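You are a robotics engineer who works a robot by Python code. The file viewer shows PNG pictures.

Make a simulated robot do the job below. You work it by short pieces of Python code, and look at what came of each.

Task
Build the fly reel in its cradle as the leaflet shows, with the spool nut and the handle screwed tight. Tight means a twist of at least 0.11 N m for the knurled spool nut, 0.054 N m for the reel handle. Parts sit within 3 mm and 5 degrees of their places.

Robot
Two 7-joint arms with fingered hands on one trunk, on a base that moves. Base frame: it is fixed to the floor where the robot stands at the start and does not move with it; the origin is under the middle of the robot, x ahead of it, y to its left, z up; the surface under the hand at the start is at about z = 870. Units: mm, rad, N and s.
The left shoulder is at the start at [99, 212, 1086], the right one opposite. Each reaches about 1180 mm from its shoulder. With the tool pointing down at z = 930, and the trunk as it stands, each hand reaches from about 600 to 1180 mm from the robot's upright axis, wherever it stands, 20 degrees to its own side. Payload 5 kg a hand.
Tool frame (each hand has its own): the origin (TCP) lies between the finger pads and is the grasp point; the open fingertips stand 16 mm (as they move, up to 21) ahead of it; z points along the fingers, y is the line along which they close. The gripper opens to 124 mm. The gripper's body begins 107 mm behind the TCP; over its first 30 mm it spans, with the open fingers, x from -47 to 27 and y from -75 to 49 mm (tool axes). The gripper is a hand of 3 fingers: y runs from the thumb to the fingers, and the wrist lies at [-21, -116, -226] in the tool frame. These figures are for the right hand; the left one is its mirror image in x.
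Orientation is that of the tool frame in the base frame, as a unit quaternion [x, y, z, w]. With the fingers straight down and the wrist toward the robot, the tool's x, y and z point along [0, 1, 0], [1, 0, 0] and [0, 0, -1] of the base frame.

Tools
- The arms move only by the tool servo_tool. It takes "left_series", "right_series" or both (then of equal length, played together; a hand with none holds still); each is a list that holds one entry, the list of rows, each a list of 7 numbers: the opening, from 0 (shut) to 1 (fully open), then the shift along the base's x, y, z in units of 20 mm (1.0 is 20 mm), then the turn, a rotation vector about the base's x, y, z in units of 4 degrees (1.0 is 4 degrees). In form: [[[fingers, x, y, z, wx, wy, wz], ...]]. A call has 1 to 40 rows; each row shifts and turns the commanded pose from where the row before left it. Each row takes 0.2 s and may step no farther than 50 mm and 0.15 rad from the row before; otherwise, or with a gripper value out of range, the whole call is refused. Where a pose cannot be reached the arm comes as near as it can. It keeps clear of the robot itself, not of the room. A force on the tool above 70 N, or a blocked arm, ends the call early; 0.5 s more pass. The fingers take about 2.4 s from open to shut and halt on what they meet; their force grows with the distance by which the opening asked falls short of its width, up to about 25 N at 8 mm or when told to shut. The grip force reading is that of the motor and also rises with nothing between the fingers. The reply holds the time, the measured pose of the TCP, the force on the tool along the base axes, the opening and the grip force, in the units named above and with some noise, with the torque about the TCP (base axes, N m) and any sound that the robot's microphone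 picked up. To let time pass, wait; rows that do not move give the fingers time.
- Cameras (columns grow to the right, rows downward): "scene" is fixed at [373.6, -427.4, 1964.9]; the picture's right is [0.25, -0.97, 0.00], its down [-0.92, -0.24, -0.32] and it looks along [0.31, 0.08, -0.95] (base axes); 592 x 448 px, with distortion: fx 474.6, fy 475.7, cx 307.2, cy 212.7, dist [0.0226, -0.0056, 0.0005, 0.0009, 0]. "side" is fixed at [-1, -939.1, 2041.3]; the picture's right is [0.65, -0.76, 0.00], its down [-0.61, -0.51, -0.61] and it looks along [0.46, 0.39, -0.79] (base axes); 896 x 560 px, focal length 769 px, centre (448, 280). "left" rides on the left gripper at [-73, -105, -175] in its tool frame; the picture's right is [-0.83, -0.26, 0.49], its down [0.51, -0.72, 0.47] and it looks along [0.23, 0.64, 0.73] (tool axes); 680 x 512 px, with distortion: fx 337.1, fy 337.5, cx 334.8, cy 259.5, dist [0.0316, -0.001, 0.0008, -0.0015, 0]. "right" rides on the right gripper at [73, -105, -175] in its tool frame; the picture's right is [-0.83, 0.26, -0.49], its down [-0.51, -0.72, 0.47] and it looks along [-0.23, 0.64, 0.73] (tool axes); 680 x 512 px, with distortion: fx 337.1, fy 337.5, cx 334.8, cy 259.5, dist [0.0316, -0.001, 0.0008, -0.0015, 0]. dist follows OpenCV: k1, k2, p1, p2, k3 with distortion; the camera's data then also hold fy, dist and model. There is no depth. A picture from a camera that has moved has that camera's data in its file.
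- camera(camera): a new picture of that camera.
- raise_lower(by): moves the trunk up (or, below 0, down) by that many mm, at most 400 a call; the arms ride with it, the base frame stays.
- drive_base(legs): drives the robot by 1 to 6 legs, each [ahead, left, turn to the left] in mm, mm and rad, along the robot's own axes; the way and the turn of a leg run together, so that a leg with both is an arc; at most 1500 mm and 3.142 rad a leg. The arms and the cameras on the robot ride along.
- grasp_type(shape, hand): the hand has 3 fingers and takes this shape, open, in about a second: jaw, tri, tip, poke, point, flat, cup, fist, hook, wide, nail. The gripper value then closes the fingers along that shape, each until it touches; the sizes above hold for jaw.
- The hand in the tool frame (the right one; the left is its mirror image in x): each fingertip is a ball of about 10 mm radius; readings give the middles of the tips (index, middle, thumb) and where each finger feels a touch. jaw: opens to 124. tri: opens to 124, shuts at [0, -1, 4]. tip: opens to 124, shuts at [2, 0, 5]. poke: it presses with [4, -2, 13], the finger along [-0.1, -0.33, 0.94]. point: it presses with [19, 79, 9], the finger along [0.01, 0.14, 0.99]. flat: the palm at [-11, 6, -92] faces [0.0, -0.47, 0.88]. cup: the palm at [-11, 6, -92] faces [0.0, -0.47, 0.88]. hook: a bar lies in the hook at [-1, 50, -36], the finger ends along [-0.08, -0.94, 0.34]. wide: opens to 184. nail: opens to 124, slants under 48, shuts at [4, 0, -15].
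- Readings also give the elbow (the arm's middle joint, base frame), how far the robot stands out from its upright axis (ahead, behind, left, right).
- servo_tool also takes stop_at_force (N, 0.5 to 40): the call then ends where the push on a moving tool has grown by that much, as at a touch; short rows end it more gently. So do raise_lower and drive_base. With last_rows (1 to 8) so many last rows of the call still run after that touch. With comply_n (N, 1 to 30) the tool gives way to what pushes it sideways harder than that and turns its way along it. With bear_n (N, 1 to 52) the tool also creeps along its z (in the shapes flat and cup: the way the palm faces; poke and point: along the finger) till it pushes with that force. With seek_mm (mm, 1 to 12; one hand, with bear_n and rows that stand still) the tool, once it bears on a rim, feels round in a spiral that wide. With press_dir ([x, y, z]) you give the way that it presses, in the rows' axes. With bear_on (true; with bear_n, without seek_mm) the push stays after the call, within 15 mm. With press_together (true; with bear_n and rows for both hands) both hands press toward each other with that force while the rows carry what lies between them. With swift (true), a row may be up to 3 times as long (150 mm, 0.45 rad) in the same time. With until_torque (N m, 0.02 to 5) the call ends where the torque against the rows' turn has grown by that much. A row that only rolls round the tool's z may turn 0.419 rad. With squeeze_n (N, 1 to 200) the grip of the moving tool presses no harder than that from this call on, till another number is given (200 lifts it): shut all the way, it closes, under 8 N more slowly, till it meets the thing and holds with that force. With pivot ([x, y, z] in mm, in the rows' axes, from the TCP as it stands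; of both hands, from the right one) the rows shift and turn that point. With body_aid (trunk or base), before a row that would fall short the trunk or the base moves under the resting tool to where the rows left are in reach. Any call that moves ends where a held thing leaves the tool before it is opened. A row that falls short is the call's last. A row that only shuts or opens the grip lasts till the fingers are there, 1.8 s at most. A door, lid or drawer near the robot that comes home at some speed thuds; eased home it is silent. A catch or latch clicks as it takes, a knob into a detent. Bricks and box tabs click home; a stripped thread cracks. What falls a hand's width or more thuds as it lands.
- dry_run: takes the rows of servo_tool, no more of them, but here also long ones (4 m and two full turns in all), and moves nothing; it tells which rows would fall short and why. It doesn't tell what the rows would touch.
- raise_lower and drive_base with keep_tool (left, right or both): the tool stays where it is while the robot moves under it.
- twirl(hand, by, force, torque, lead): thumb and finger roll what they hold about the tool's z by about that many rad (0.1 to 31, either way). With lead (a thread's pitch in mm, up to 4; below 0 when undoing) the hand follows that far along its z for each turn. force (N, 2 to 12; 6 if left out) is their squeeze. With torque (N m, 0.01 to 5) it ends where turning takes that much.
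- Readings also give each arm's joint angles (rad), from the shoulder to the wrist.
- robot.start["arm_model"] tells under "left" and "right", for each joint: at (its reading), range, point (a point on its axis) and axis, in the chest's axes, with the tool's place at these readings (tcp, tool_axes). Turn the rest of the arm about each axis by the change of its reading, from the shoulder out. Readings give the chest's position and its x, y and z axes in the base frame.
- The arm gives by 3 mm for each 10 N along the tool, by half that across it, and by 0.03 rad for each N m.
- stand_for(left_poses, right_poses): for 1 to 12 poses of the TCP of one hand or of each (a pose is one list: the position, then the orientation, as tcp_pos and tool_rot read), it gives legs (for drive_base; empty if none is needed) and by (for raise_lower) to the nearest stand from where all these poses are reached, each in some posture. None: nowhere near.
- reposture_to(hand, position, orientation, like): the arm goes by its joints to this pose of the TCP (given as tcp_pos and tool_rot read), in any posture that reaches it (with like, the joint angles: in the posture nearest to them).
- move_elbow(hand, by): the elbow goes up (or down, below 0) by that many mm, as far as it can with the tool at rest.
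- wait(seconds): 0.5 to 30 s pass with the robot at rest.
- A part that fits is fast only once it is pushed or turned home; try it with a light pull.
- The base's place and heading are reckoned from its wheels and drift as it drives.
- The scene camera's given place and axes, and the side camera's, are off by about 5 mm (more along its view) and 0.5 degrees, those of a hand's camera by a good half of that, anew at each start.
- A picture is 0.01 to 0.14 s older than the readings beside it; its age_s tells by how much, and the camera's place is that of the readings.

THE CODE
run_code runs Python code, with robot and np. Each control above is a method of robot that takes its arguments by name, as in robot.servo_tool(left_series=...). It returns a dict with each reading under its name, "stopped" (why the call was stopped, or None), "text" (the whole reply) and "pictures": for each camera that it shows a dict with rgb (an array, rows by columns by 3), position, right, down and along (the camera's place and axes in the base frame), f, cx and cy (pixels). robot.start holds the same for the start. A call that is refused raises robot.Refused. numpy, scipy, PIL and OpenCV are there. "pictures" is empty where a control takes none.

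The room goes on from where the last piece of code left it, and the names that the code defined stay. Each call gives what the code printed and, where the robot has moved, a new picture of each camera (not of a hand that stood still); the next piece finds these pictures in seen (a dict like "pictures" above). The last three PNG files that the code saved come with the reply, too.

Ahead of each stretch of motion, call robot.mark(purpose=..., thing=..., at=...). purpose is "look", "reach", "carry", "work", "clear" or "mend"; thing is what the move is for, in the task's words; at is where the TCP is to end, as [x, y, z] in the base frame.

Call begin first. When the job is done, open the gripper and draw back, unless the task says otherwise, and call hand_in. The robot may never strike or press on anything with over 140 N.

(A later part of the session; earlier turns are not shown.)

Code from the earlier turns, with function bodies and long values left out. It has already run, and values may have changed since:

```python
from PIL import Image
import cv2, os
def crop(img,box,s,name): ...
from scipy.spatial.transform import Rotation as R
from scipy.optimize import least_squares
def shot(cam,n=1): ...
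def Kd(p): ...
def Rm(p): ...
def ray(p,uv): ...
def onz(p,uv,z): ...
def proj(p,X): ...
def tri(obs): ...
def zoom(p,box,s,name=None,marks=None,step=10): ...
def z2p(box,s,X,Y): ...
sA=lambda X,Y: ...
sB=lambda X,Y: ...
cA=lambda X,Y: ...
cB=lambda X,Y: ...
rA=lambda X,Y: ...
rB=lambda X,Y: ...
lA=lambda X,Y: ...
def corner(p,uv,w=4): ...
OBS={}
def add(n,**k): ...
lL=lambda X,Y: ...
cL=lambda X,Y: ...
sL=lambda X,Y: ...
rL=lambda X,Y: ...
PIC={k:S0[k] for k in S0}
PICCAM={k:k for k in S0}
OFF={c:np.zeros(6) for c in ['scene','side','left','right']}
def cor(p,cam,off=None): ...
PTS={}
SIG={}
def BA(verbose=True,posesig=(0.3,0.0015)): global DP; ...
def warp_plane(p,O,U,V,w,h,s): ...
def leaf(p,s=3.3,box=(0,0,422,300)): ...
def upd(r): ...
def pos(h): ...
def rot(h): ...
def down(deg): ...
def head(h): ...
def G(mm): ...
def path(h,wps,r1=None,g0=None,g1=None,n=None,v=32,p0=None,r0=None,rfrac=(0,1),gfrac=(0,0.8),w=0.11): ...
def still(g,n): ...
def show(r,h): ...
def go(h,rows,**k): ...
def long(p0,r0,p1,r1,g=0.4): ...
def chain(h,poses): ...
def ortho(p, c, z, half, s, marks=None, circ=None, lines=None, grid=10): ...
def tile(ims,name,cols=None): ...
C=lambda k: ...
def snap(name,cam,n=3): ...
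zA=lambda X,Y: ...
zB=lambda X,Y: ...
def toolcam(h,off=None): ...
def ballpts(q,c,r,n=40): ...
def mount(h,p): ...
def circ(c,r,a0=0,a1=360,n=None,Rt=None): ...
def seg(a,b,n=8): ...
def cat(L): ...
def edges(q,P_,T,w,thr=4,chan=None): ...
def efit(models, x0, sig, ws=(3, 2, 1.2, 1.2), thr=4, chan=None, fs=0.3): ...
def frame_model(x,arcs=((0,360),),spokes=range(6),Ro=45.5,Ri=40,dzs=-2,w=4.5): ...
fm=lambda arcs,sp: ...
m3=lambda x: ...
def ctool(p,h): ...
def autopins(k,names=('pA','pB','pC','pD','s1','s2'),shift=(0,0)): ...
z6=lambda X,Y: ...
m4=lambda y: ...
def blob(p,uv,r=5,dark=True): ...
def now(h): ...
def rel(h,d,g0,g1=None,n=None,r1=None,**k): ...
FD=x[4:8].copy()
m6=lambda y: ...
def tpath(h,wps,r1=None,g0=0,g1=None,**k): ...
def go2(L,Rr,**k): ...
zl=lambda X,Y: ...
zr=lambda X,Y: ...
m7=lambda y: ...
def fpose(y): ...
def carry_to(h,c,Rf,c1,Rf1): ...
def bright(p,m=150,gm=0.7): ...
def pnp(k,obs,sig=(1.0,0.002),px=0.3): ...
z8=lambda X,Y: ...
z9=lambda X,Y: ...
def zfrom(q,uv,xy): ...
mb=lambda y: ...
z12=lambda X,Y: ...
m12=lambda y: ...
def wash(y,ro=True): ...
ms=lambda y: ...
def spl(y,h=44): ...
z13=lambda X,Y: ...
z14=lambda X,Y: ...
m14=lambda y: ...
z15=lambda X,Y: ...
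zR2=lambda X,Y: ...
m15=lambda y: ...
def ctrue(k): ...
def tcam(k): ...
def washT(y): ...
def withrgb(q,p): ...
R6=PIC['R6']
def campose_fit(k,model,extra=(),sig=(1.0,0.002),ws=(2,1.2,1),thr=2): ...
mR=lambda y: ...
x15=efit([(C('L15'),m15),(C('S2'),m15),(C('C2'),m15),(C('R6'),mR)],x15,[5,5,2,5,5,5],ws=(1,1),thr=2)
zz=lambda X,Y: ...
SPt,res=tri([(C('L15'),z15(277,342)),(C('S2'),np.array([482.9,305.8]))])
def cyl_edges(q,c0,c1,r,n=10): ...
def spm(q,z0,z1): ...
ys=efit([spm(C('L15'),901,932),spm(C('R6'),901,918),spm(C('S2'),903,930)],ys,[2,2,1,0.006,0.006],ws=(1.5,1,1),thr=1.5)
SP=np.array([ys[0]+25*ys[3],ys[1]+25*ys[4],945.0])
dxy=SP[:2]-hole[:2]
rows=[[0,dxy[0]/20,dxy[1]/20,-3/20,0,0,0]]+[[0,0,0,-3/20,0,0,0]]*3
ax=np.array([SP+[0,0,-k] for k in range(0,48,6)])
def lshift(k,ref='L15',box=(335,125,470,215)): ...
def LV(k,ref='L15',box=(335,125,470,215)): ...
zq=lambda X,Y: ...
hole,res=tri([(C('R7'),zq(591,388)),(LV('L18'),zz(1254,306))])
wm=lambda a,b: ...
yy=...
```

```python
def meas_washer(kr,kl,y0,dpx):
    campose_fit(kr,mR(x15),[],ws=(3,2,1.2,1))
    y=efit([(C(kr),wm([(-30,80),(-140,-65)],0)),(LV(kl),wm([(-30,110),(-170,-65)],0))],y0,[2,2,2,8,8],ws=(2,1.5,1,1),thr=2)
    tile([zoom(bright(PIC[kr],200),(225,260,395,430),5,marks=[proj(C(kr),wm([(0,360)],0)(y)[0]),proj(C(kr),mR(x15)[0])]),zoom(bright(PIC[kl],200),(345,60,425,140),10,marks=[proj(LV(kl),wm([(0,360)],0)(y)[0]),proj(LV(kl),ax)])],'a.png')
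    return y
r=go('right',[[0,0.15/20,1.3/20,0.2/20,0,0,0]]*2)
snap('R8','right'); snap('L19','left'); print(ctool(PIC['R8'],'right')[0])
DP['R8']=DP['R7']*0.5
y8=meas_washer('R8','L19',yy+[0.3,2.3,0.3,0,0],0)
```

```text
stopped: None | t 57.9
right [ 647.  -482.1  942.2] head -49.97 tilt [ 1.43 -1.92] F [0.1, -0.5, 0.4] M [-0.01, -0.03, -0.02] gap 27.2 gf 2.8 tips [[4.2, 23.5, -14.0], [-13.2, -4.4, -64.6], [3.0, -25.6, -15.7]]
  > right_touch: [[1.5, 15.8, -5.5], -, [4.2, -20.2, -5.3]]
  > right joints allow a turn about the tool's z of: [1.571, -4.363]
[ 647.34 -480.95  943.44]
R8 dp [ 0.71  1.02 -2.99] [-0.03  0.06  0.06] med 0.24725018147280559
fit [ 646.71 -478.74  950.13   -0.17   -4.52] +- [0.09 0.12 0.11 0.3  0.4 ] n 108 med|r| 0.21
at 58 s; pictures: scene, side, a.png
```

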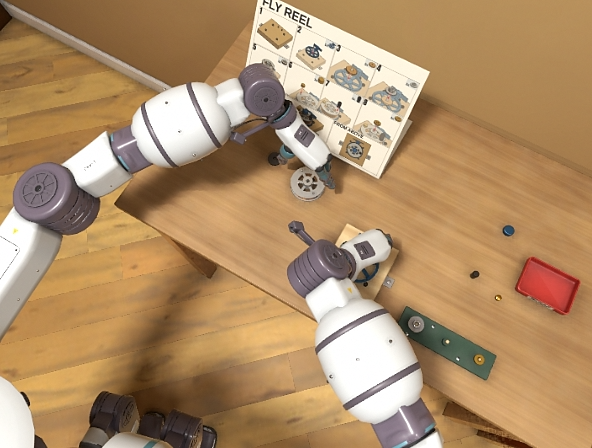

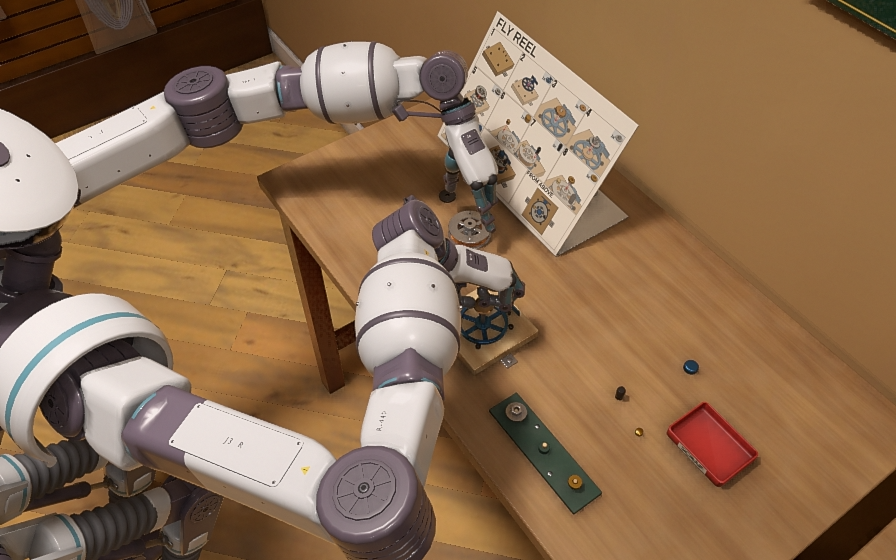

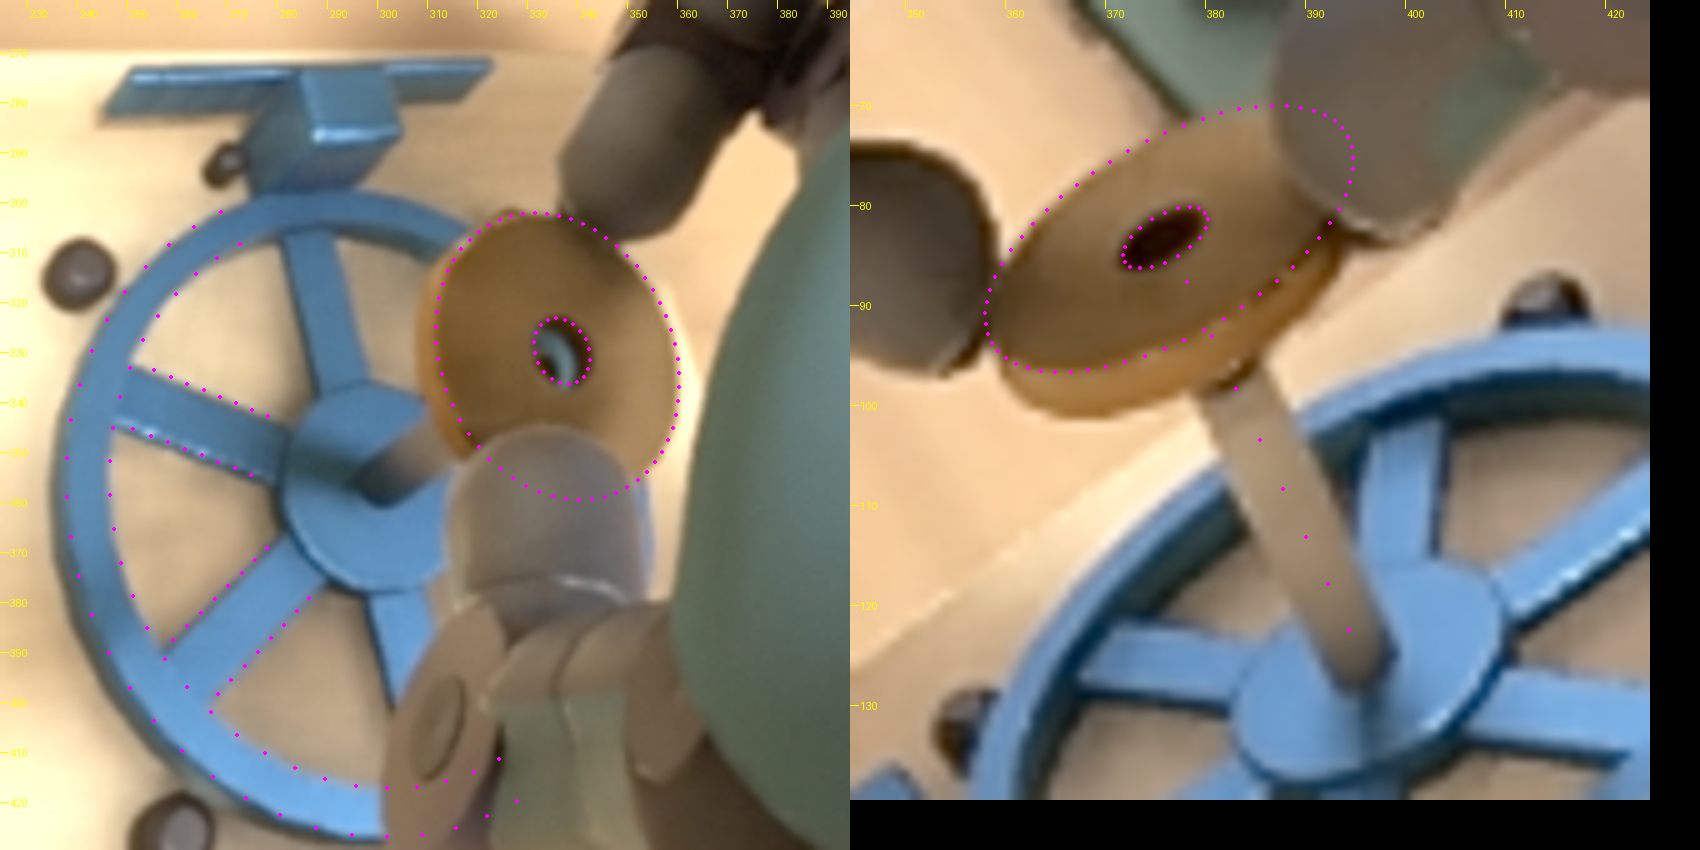

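```python
r=go('right',[[0,0,0,-2/20,0,0,0]]*4+[[0,0,0,-3/20,0,0,0]]*4,stop_at_force=2.5)
snap('R9','right'); snap('L20','left'); t9=ctool(PIC['R9'],'right')[0]; print(t9)
tile([zoom(bright(PIC['R9'],200),(225,260,395,430),5),zoom(bright(PIC['L20'],200),(345,60,425,140),10)],'a.png')
```

```text
stopped: None | t 59.9
right [ 644.9 -482.1  921.4] head -49.97 tilt [ 1.43 -1.92] F [0.0, -0.1, 0.4] M [0.0, 0.0, 0.01] gap 27.2 gf 2.8 tips [[4.0, 21.9, -14.1], [-13.2, -4.4, -64.6], [1.5, -25.9, -16.1]]
  > right_touch: [[1.8, 16.1, -5.9], -, [5.2, -19.7, -5.9]]
  > right joints allow a turn about the tool's z of: [1.745, -4.363]
[ 646.21 -480.17  923.37]
at 60 s; pictures: scene, right, side, a.png
```

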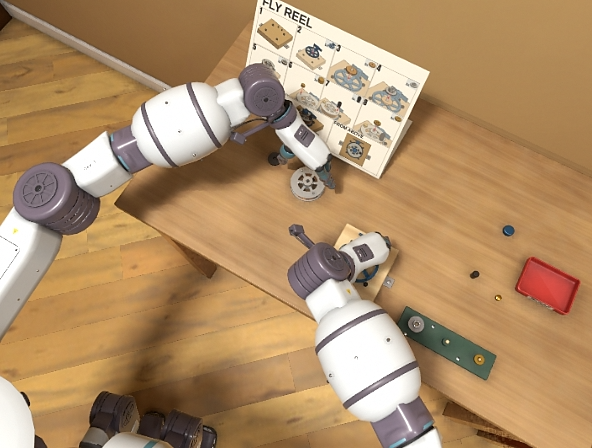

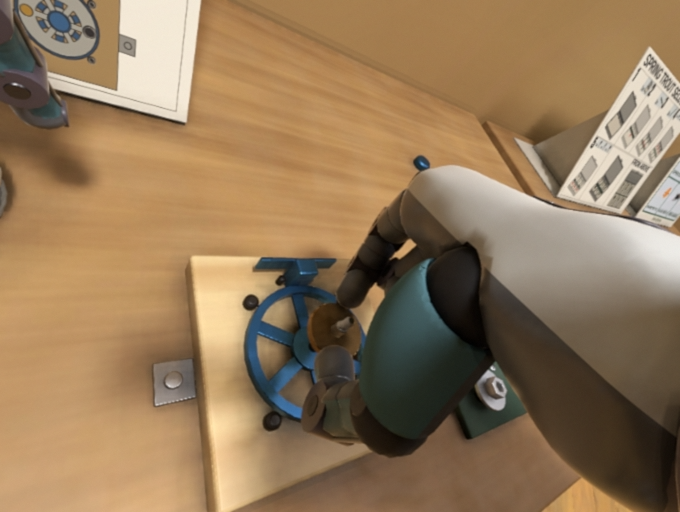

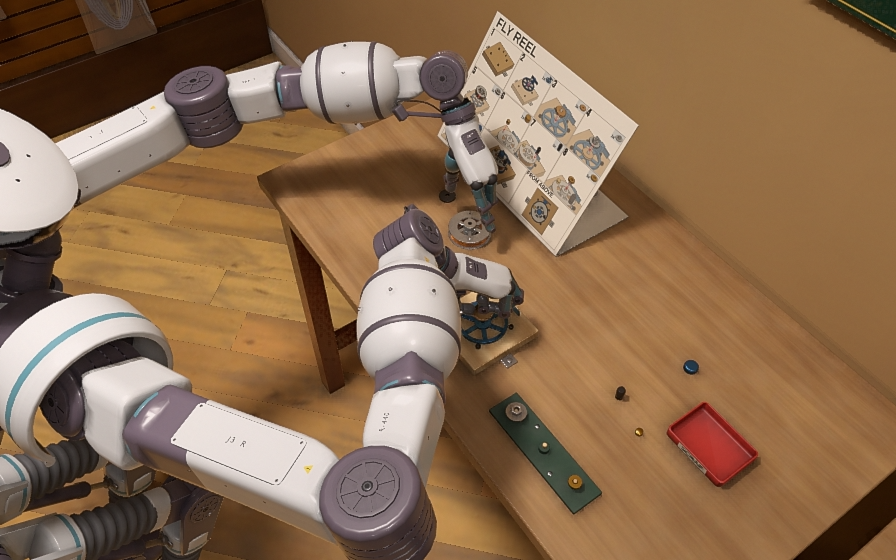

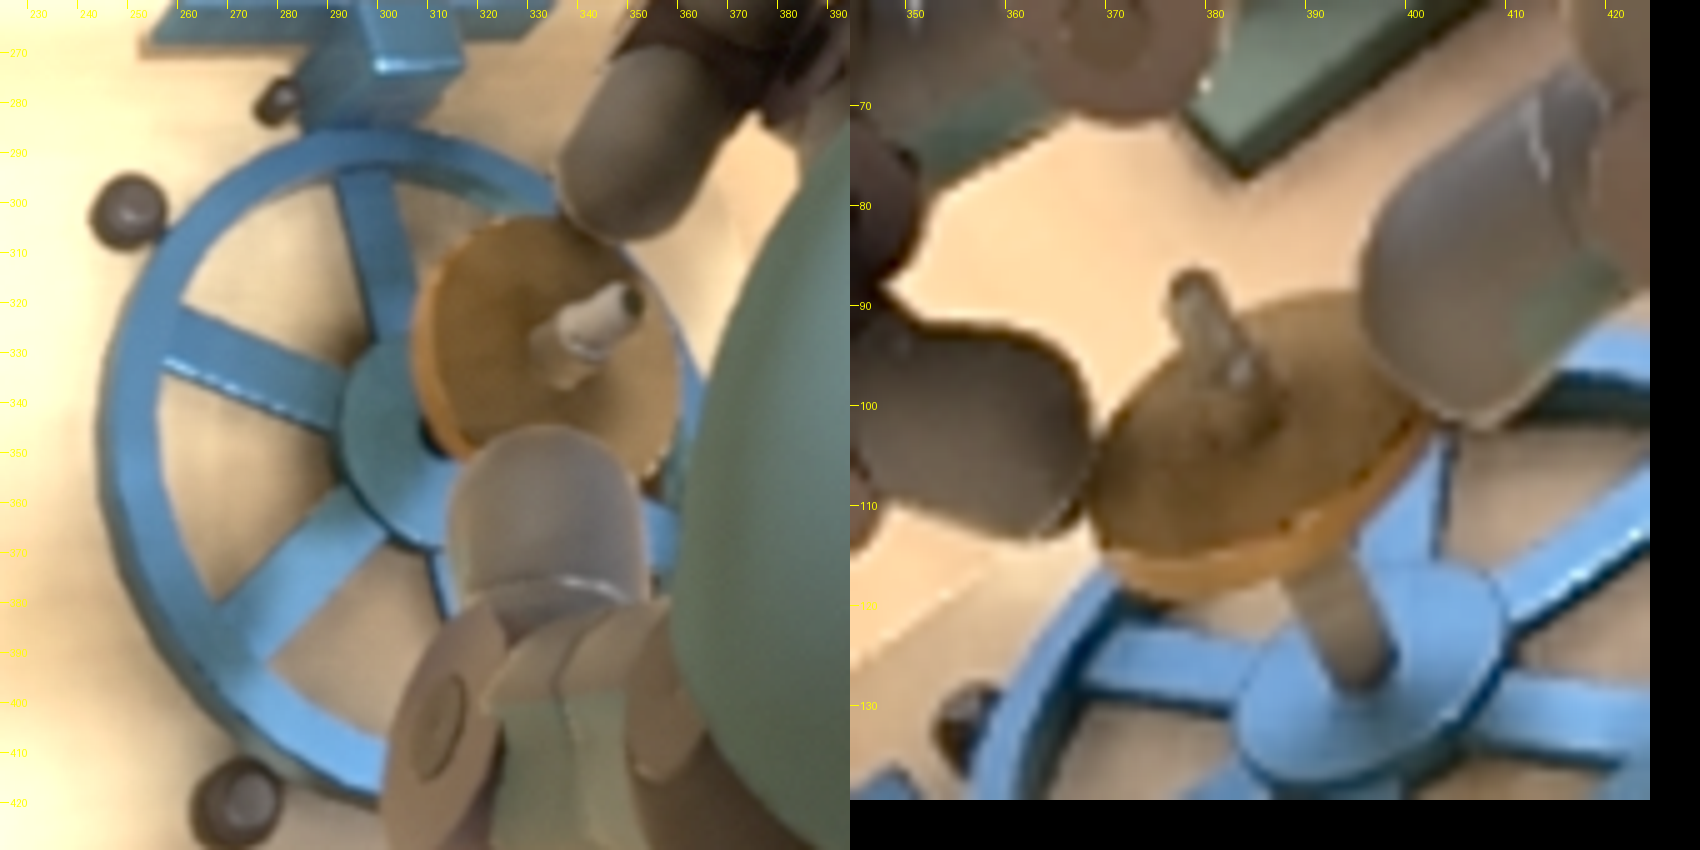

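```python
r=go('right',[[0,0,0,-5/20,0,0,0]]*4+[[0,0,0,-3/20,0,0,0]]*2+[[0,0,0,-1.5/20,0,0,0]]*2,stop_at_force=2.5)
snap('R10','right'); snap('L21','left'); print(ctool(PIC['R10'],'right')[0])
tile([zoom(bright(PIC['R10'],200),(225,240,395,430),5),zoom(bright(PIC['L21'],200),(330,70,460,180),7)],'a.png')
```

```text
stopped: stopped in row 8 (right hand): the force on the tool changed by as much as was asked; the commanded pose now lies on the row's line, as far along as the tool got | t 62.2
right [ 645.7 -481.7  895.2] head -49.97 tilt [ 1.54 -1.88] F [0.2, -0.7, 0.8] M [0.02, 0.0, 0.02] gap 27.3 gf 3.2 tips [[4.3, 23.7, -13.9], [-13.2, -4.4, -64.6], [1.5, -25.9, -16.1]]
  > right_touch: [[2.0, 16.4, -6.2], -, [5.2, -18.6, -7.3]]
  > right joints allow a turn about the tool's z of: [1.745, -4.363]
  > stopped in row 8 (right hand): the force on the tool changed by as much as was asked; the commanded pose now lies on the row's line, as far along as the tool got
[ 646.57 -481.26  896.06]
at 62 s; pictures: scene, right, side, a.png
```

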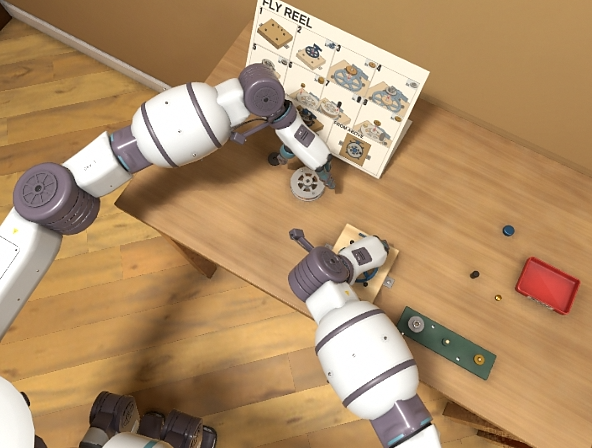

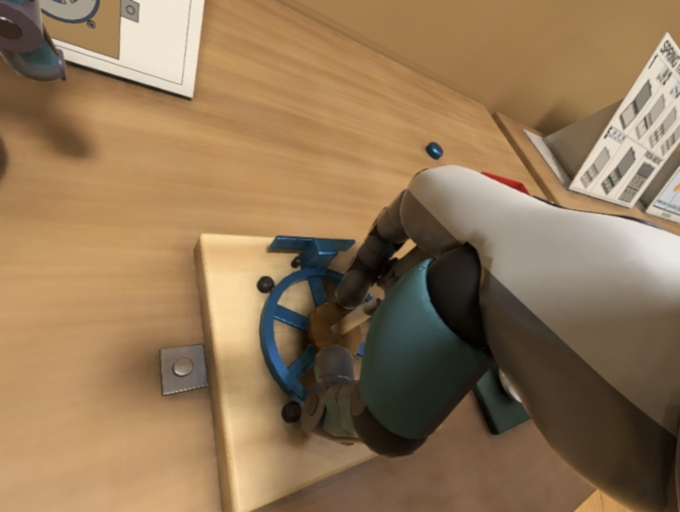

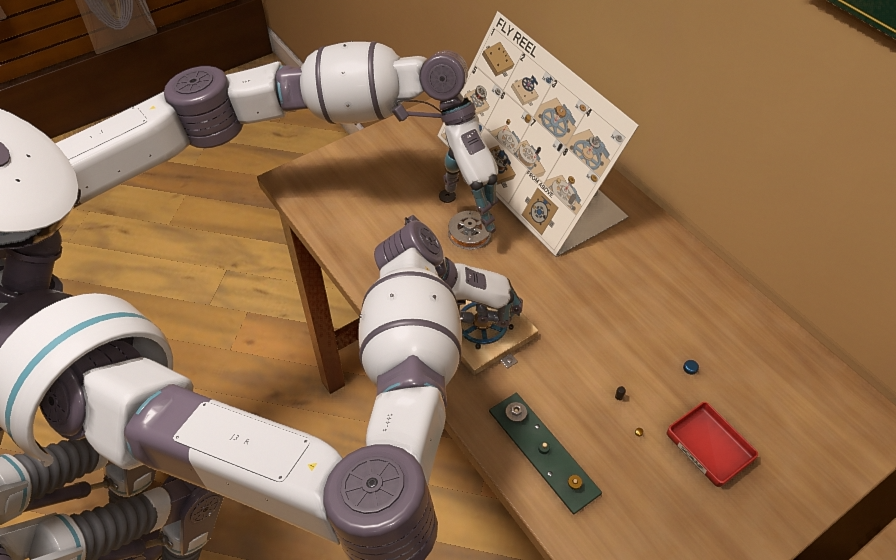

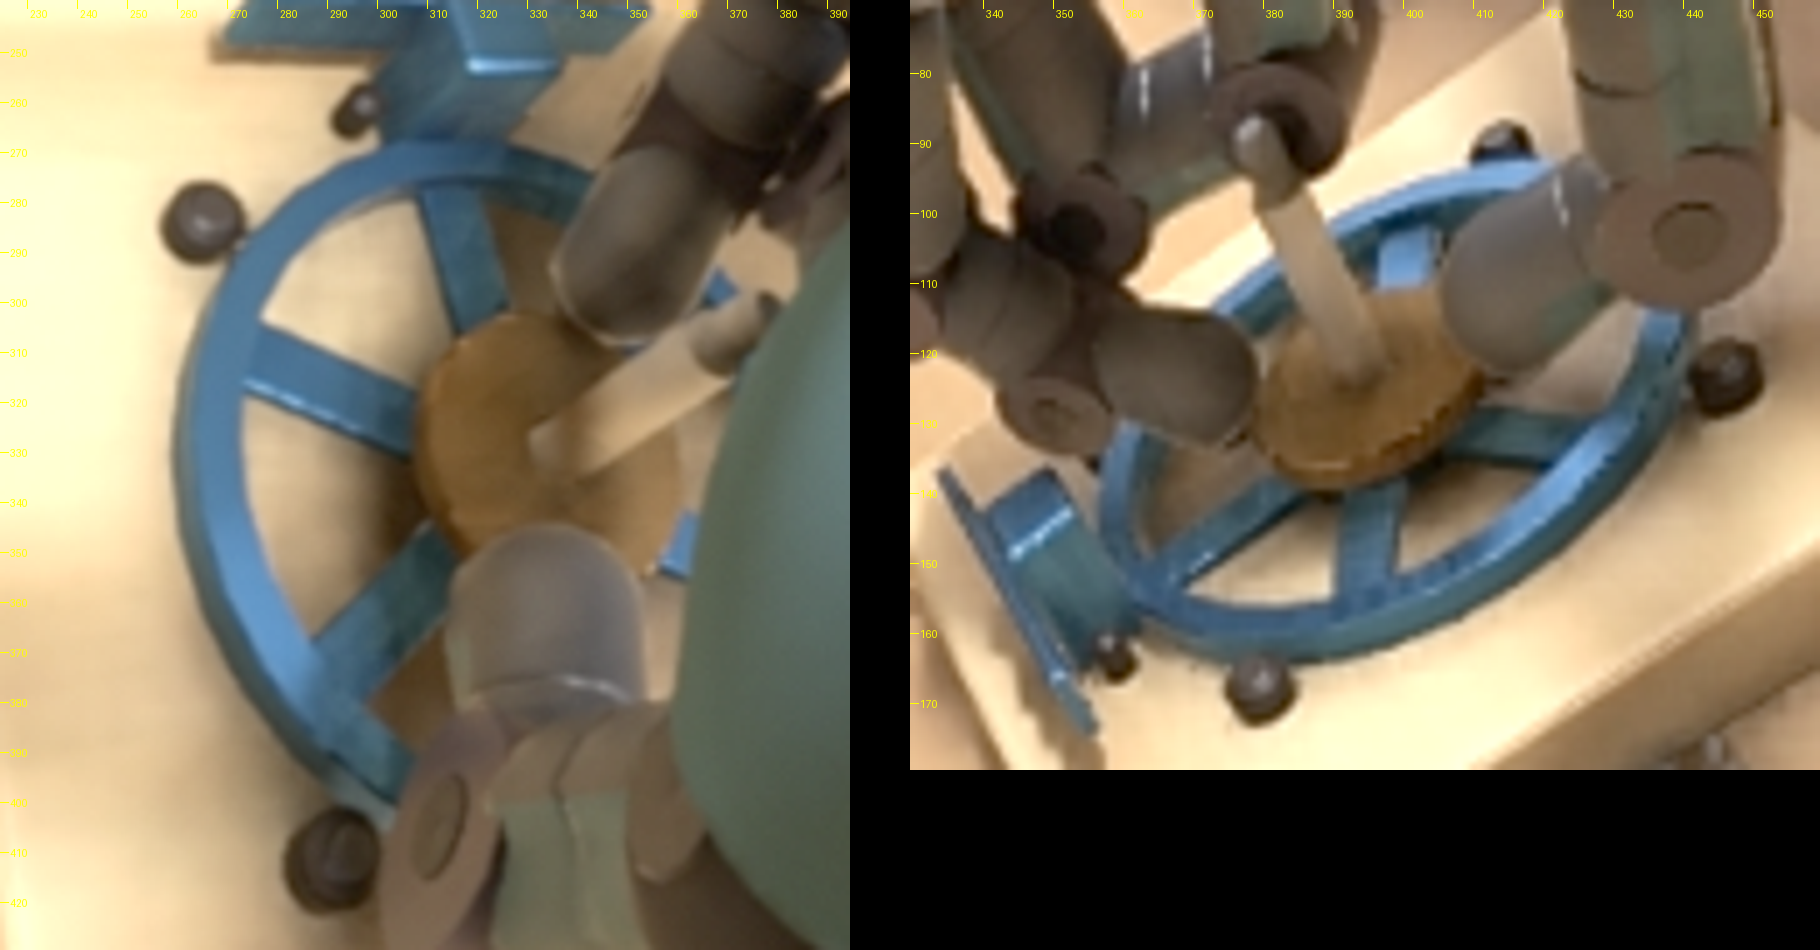

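```python
for k in ['L8','L9']: 
    if k not in DP: DP[k]=np.zeros(6)
ims=[Image.fromarray(leaf(C(k),9,(325,25,415,110))) for k in ['L7','L12']]
tile(ims,'a.png')
PTS['clutch']
tile([ortho(C(k),PTS['clutch'],902,26,15,marks=[PTS['clutch']]) for k in ['R1','R2','L13','L14']],'b.png',2)
tile([Image.fromarray(leaf(C('R6'),8,(290,205,400,300))),Image.fromarray(leaf(C('L15'),8,(190,150,300,245)))],'c.png')
```

```text
at 62 s; pictures: a.png, b.png, c.png
```

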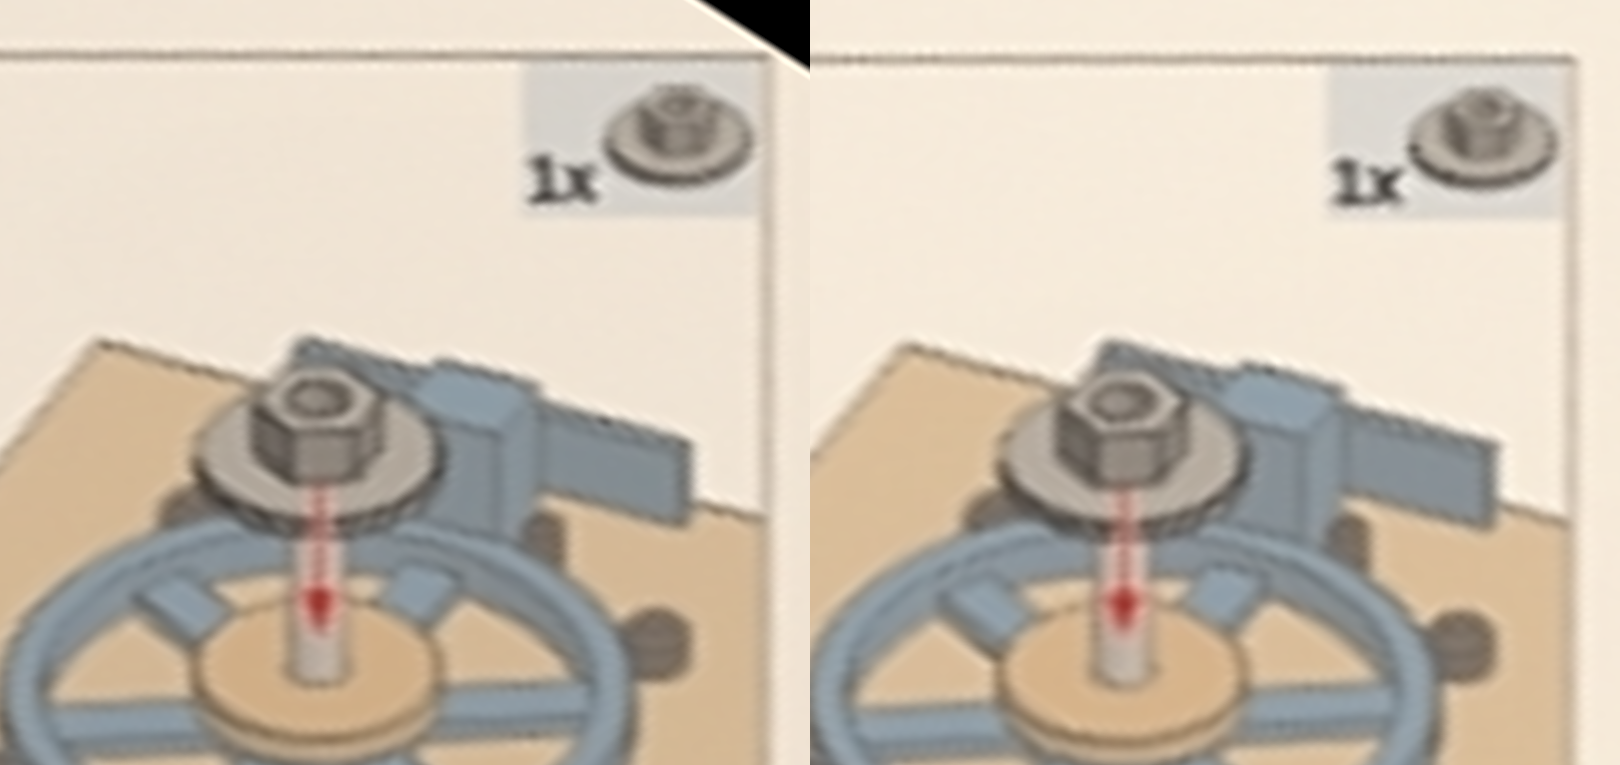

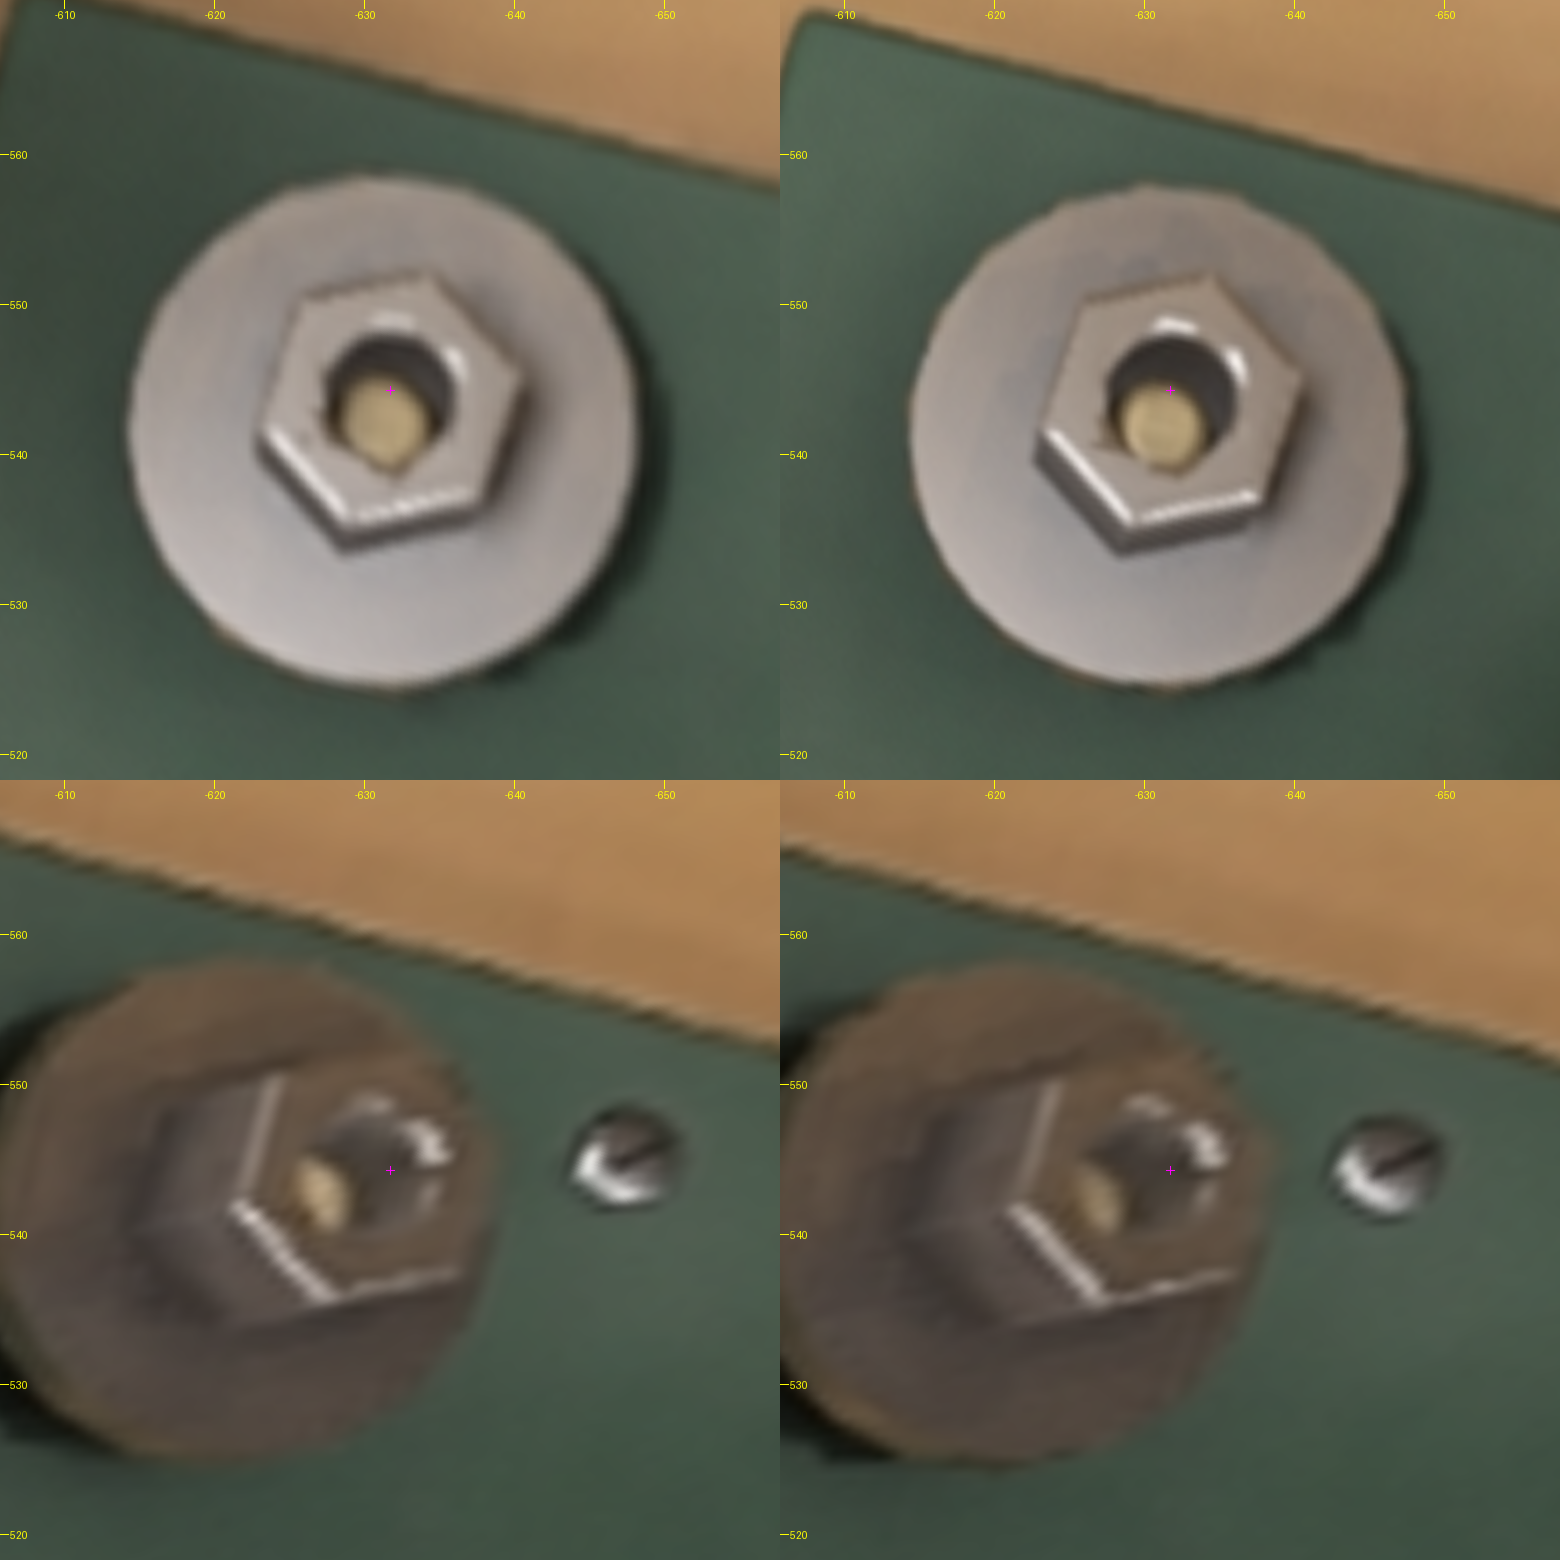

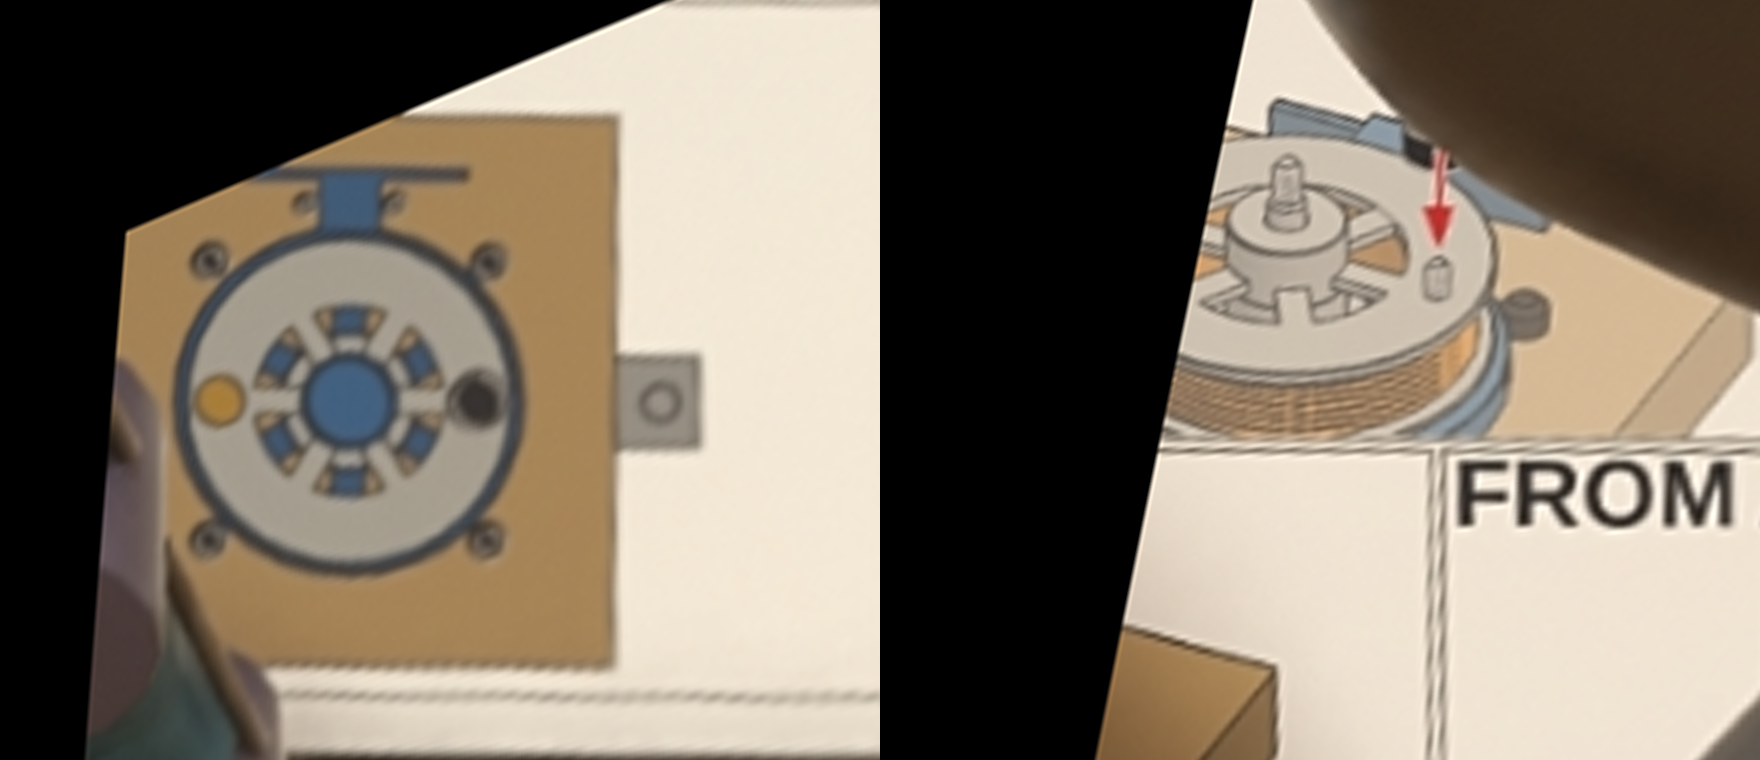

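```python
robot.mark(purpose='clear',thing='tan drag washer',at=[646,-481,955])
t,Q=now('right')
r=go('right',still(G(38),2)+tpath('right',[t+[0,0,58]],None,G(38),G(38),n=4))
snap('R11','right'); snap('L22','left')
robot.mark(purpose='reach',thing='hex clutch plate',at=[542.1,-634.6,888.5])
r=go('right',tpath('right',[[610,-535,958],[548,-626,935],[542.1,-634.6,906]],down(-48),G(38),G(27),n=10))
snap('R12','right'); snap('L23','left'); print(ctool(PIC['R12'],'right')[0])
tile([zoom(bright(PIC['R12'],200),(260,270,400,410),6),zoom(bright(PIC['L23'],200),(330,0,460,180),6)],'a.png')
```

```text
stopped: None | t 64.7
right [ 645.4 -480.9  953.3] head -50.01 tilt [ 1.54 -1.88] F [0.3, -0.4, 0.7] M [0.02, 0.01, -0.01] gap 36.9 gf 0.0 tips [[4.0, 28.5, -13.5], [-12.9, -5.1, -57.2], [2.8, -30.2, -16.5]]
  > right joints allow a turn about the tool's z of: [1.571, -4.363]
stopped: None | t 67.0
right [ 541.3 -635.7  904.1] head -48.16 tilt [ 0.38 -0.35] F [-0.4, -0.3, -0.2] M [0.02, 0.01, -0.01] gap 27.1 gf 0.1 tips [[5.0, 23.5, -14.4], [-12.9, -3.6, -55.7], [2.5, -25.4, -16.1]]
  > right joints allow a turn about the tool's z of: [2.443, -4.014]
[ 541.86 -636.5   905.24]
at 67 s; pictures: scene, right, side, a.png
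```

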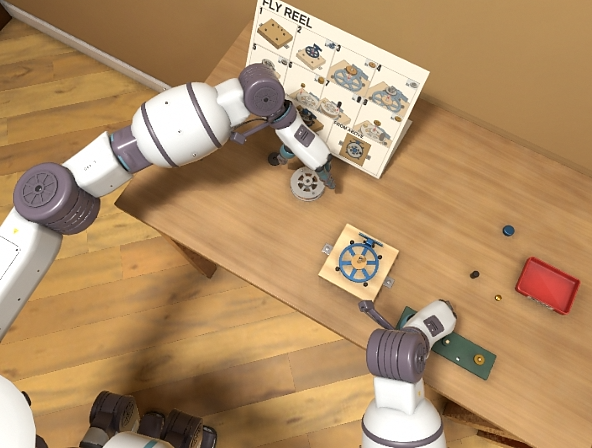

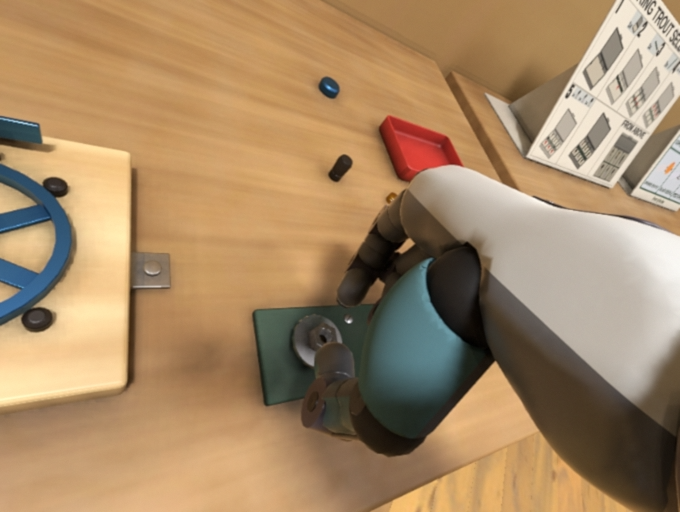

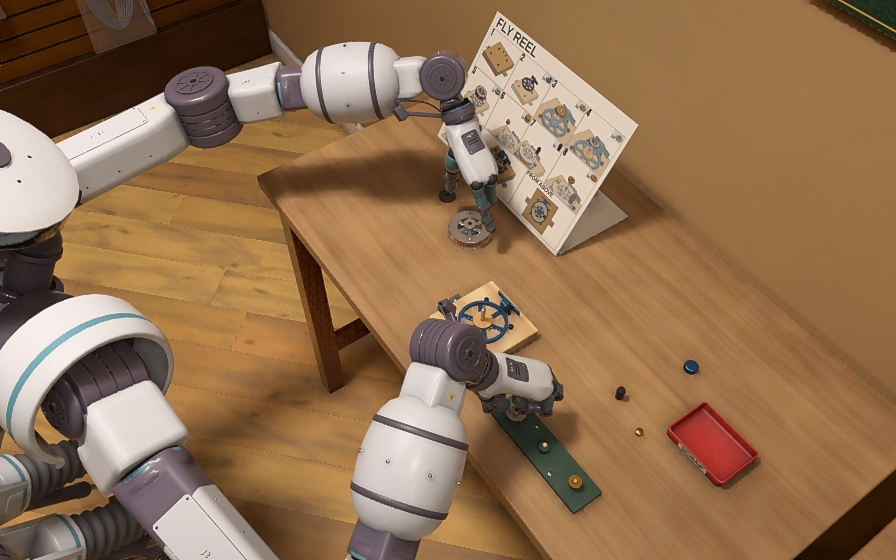

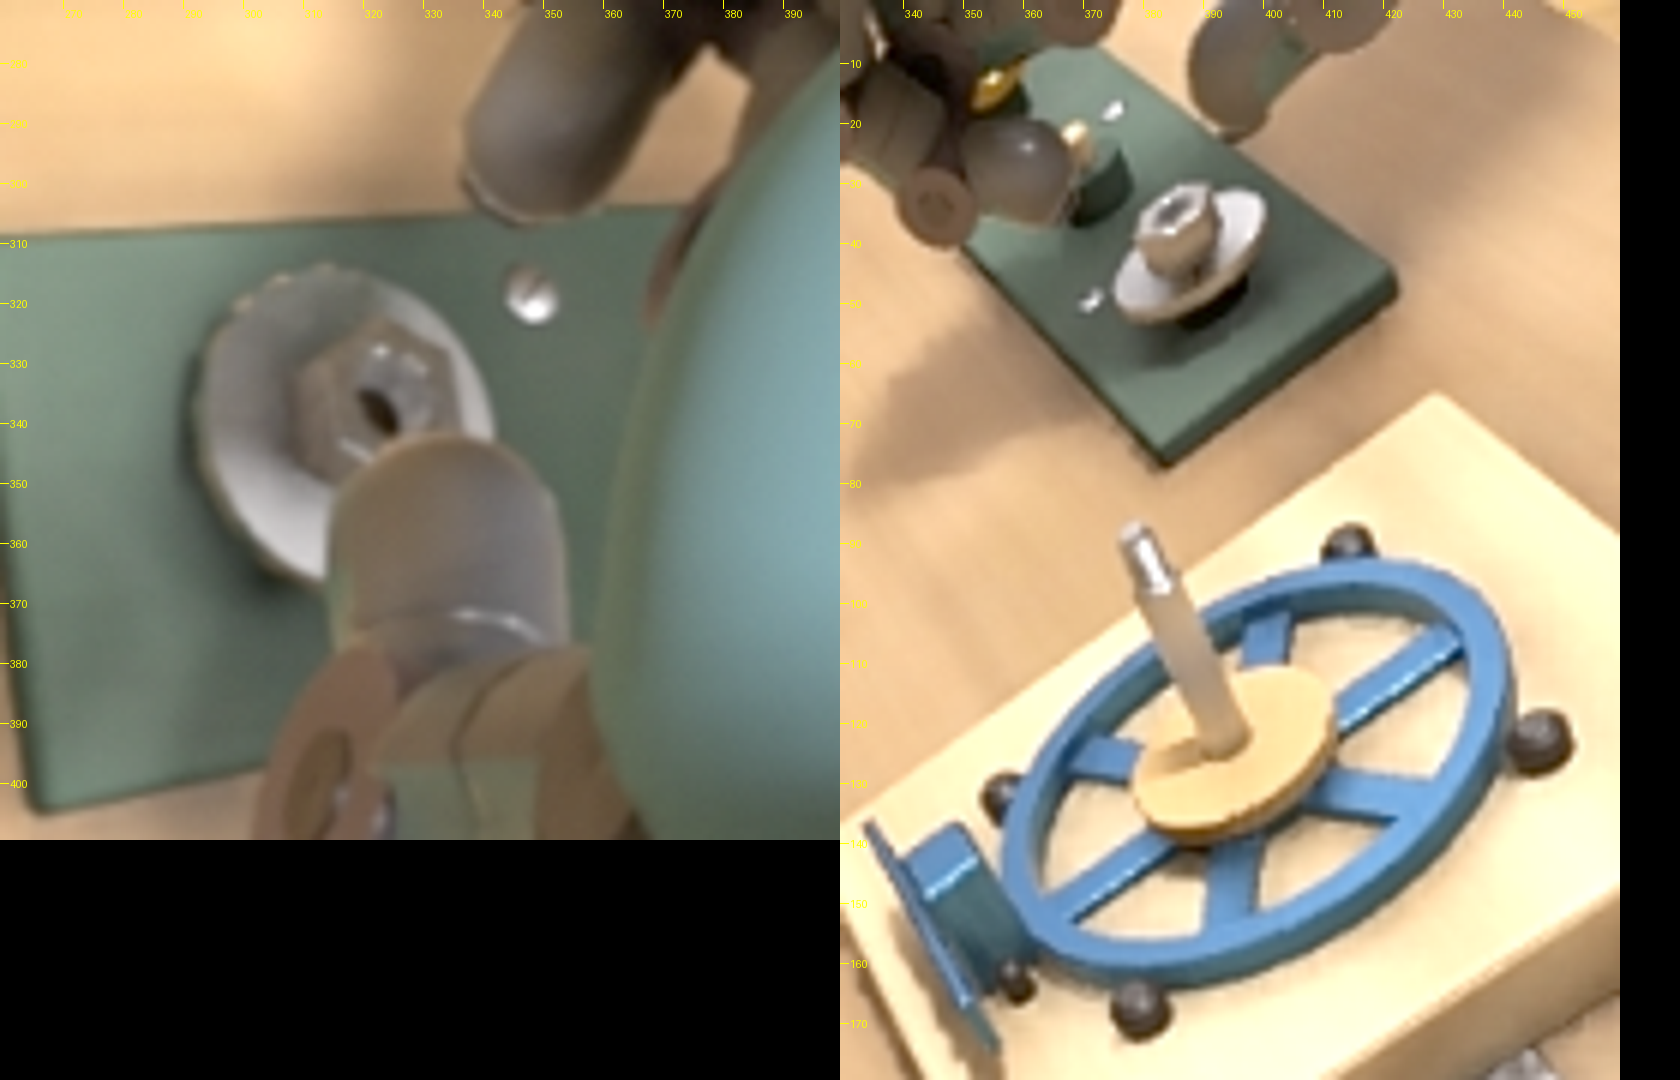

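```python
def hexa(c,rc,a,Rt=None,sides=range(6),n=4):
    L=[]
    for k in sides:
        p=[rc*np.array([np.cos(np.radians(a+60*j)),np.sin(np.radians(a+60*j)),0]) for j in(k,k+1)]
        if Rt is not None: p=[Rt.apply(v) for v in p]
        L.append(seg(c+0.8*p[0]+0.2*p[1],c+0.2*p[0]+0.8*p[1],n))
    return cat(L)
def clm(y,arc=(0,360),sides=range(6)):
    c=np.array(y[:3]); return cat([hexa(c,y[4],y[3],sides=sides),circ(c-[0,0,y[5]],y[6],*arc)])
yc=efit([(C('R1'),clm),(C('R2'),clm),(C('L13'),lambda y:clm(y,(150,390))),(C('L14'),lambda y:clm(y,(150,390)))],[543.9,-631.7,900.3,-18,9,8,17.5],[2,2,2,5,1,2,1],ws=(1.5,1,1),thr=2)
R12=PIC['R12']
pnp('R12',[('scr1',z2p((260,270),6,532,297)),('tabR',(152.2,268.3)),('pB',(55.3,186.6)),('pD',(37.3,319.7)),('cap',blob(R12,(329,87),14))])
y12=efit([(C('R12'),lambda y:clm(np.r_[y[:2],yc[2:]],(-50,150),[0,1,5]))],yc[:2],[2,2],ws=(2,1.5,1),thr=2)
t,Q=ctrue('R12'); print(t,Q.inv().apply(np.r_[y12,yc[2]]-t))
tile([zoom(bright(PIC[k],200),b,10,marks=[proj(C(k),clm(y)[0])]) for k,b,y in [('R12',(280,300,360,380),np.r_[y12,yc[2:]]),('L13',(415,140,495,220),yc)]],'a.png')
```

```text
fit [ 544.19 -631.94  899.17  -18.21    8.88    7.81   17.54] +- [0.03 0.03 0.1  0.9  0.04 0.12 0.02] n 289 med|r| 0.19
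R12 dp [-0.77 -0.26 -0.42] [-0.07 -0.04 -0.04] res [ 0.  -0.1  0.2  0.  -0.2  0.1 -0.1 -0.1  0.   0.1]
fit [ 544.53 -631.48] +- [0.09 0.09] n 45 med|r| 0.31
[ 542.13 -635.56  905.16] [ 4.49 -1.47  5.99]
at 67 s; pictures: a.png
```

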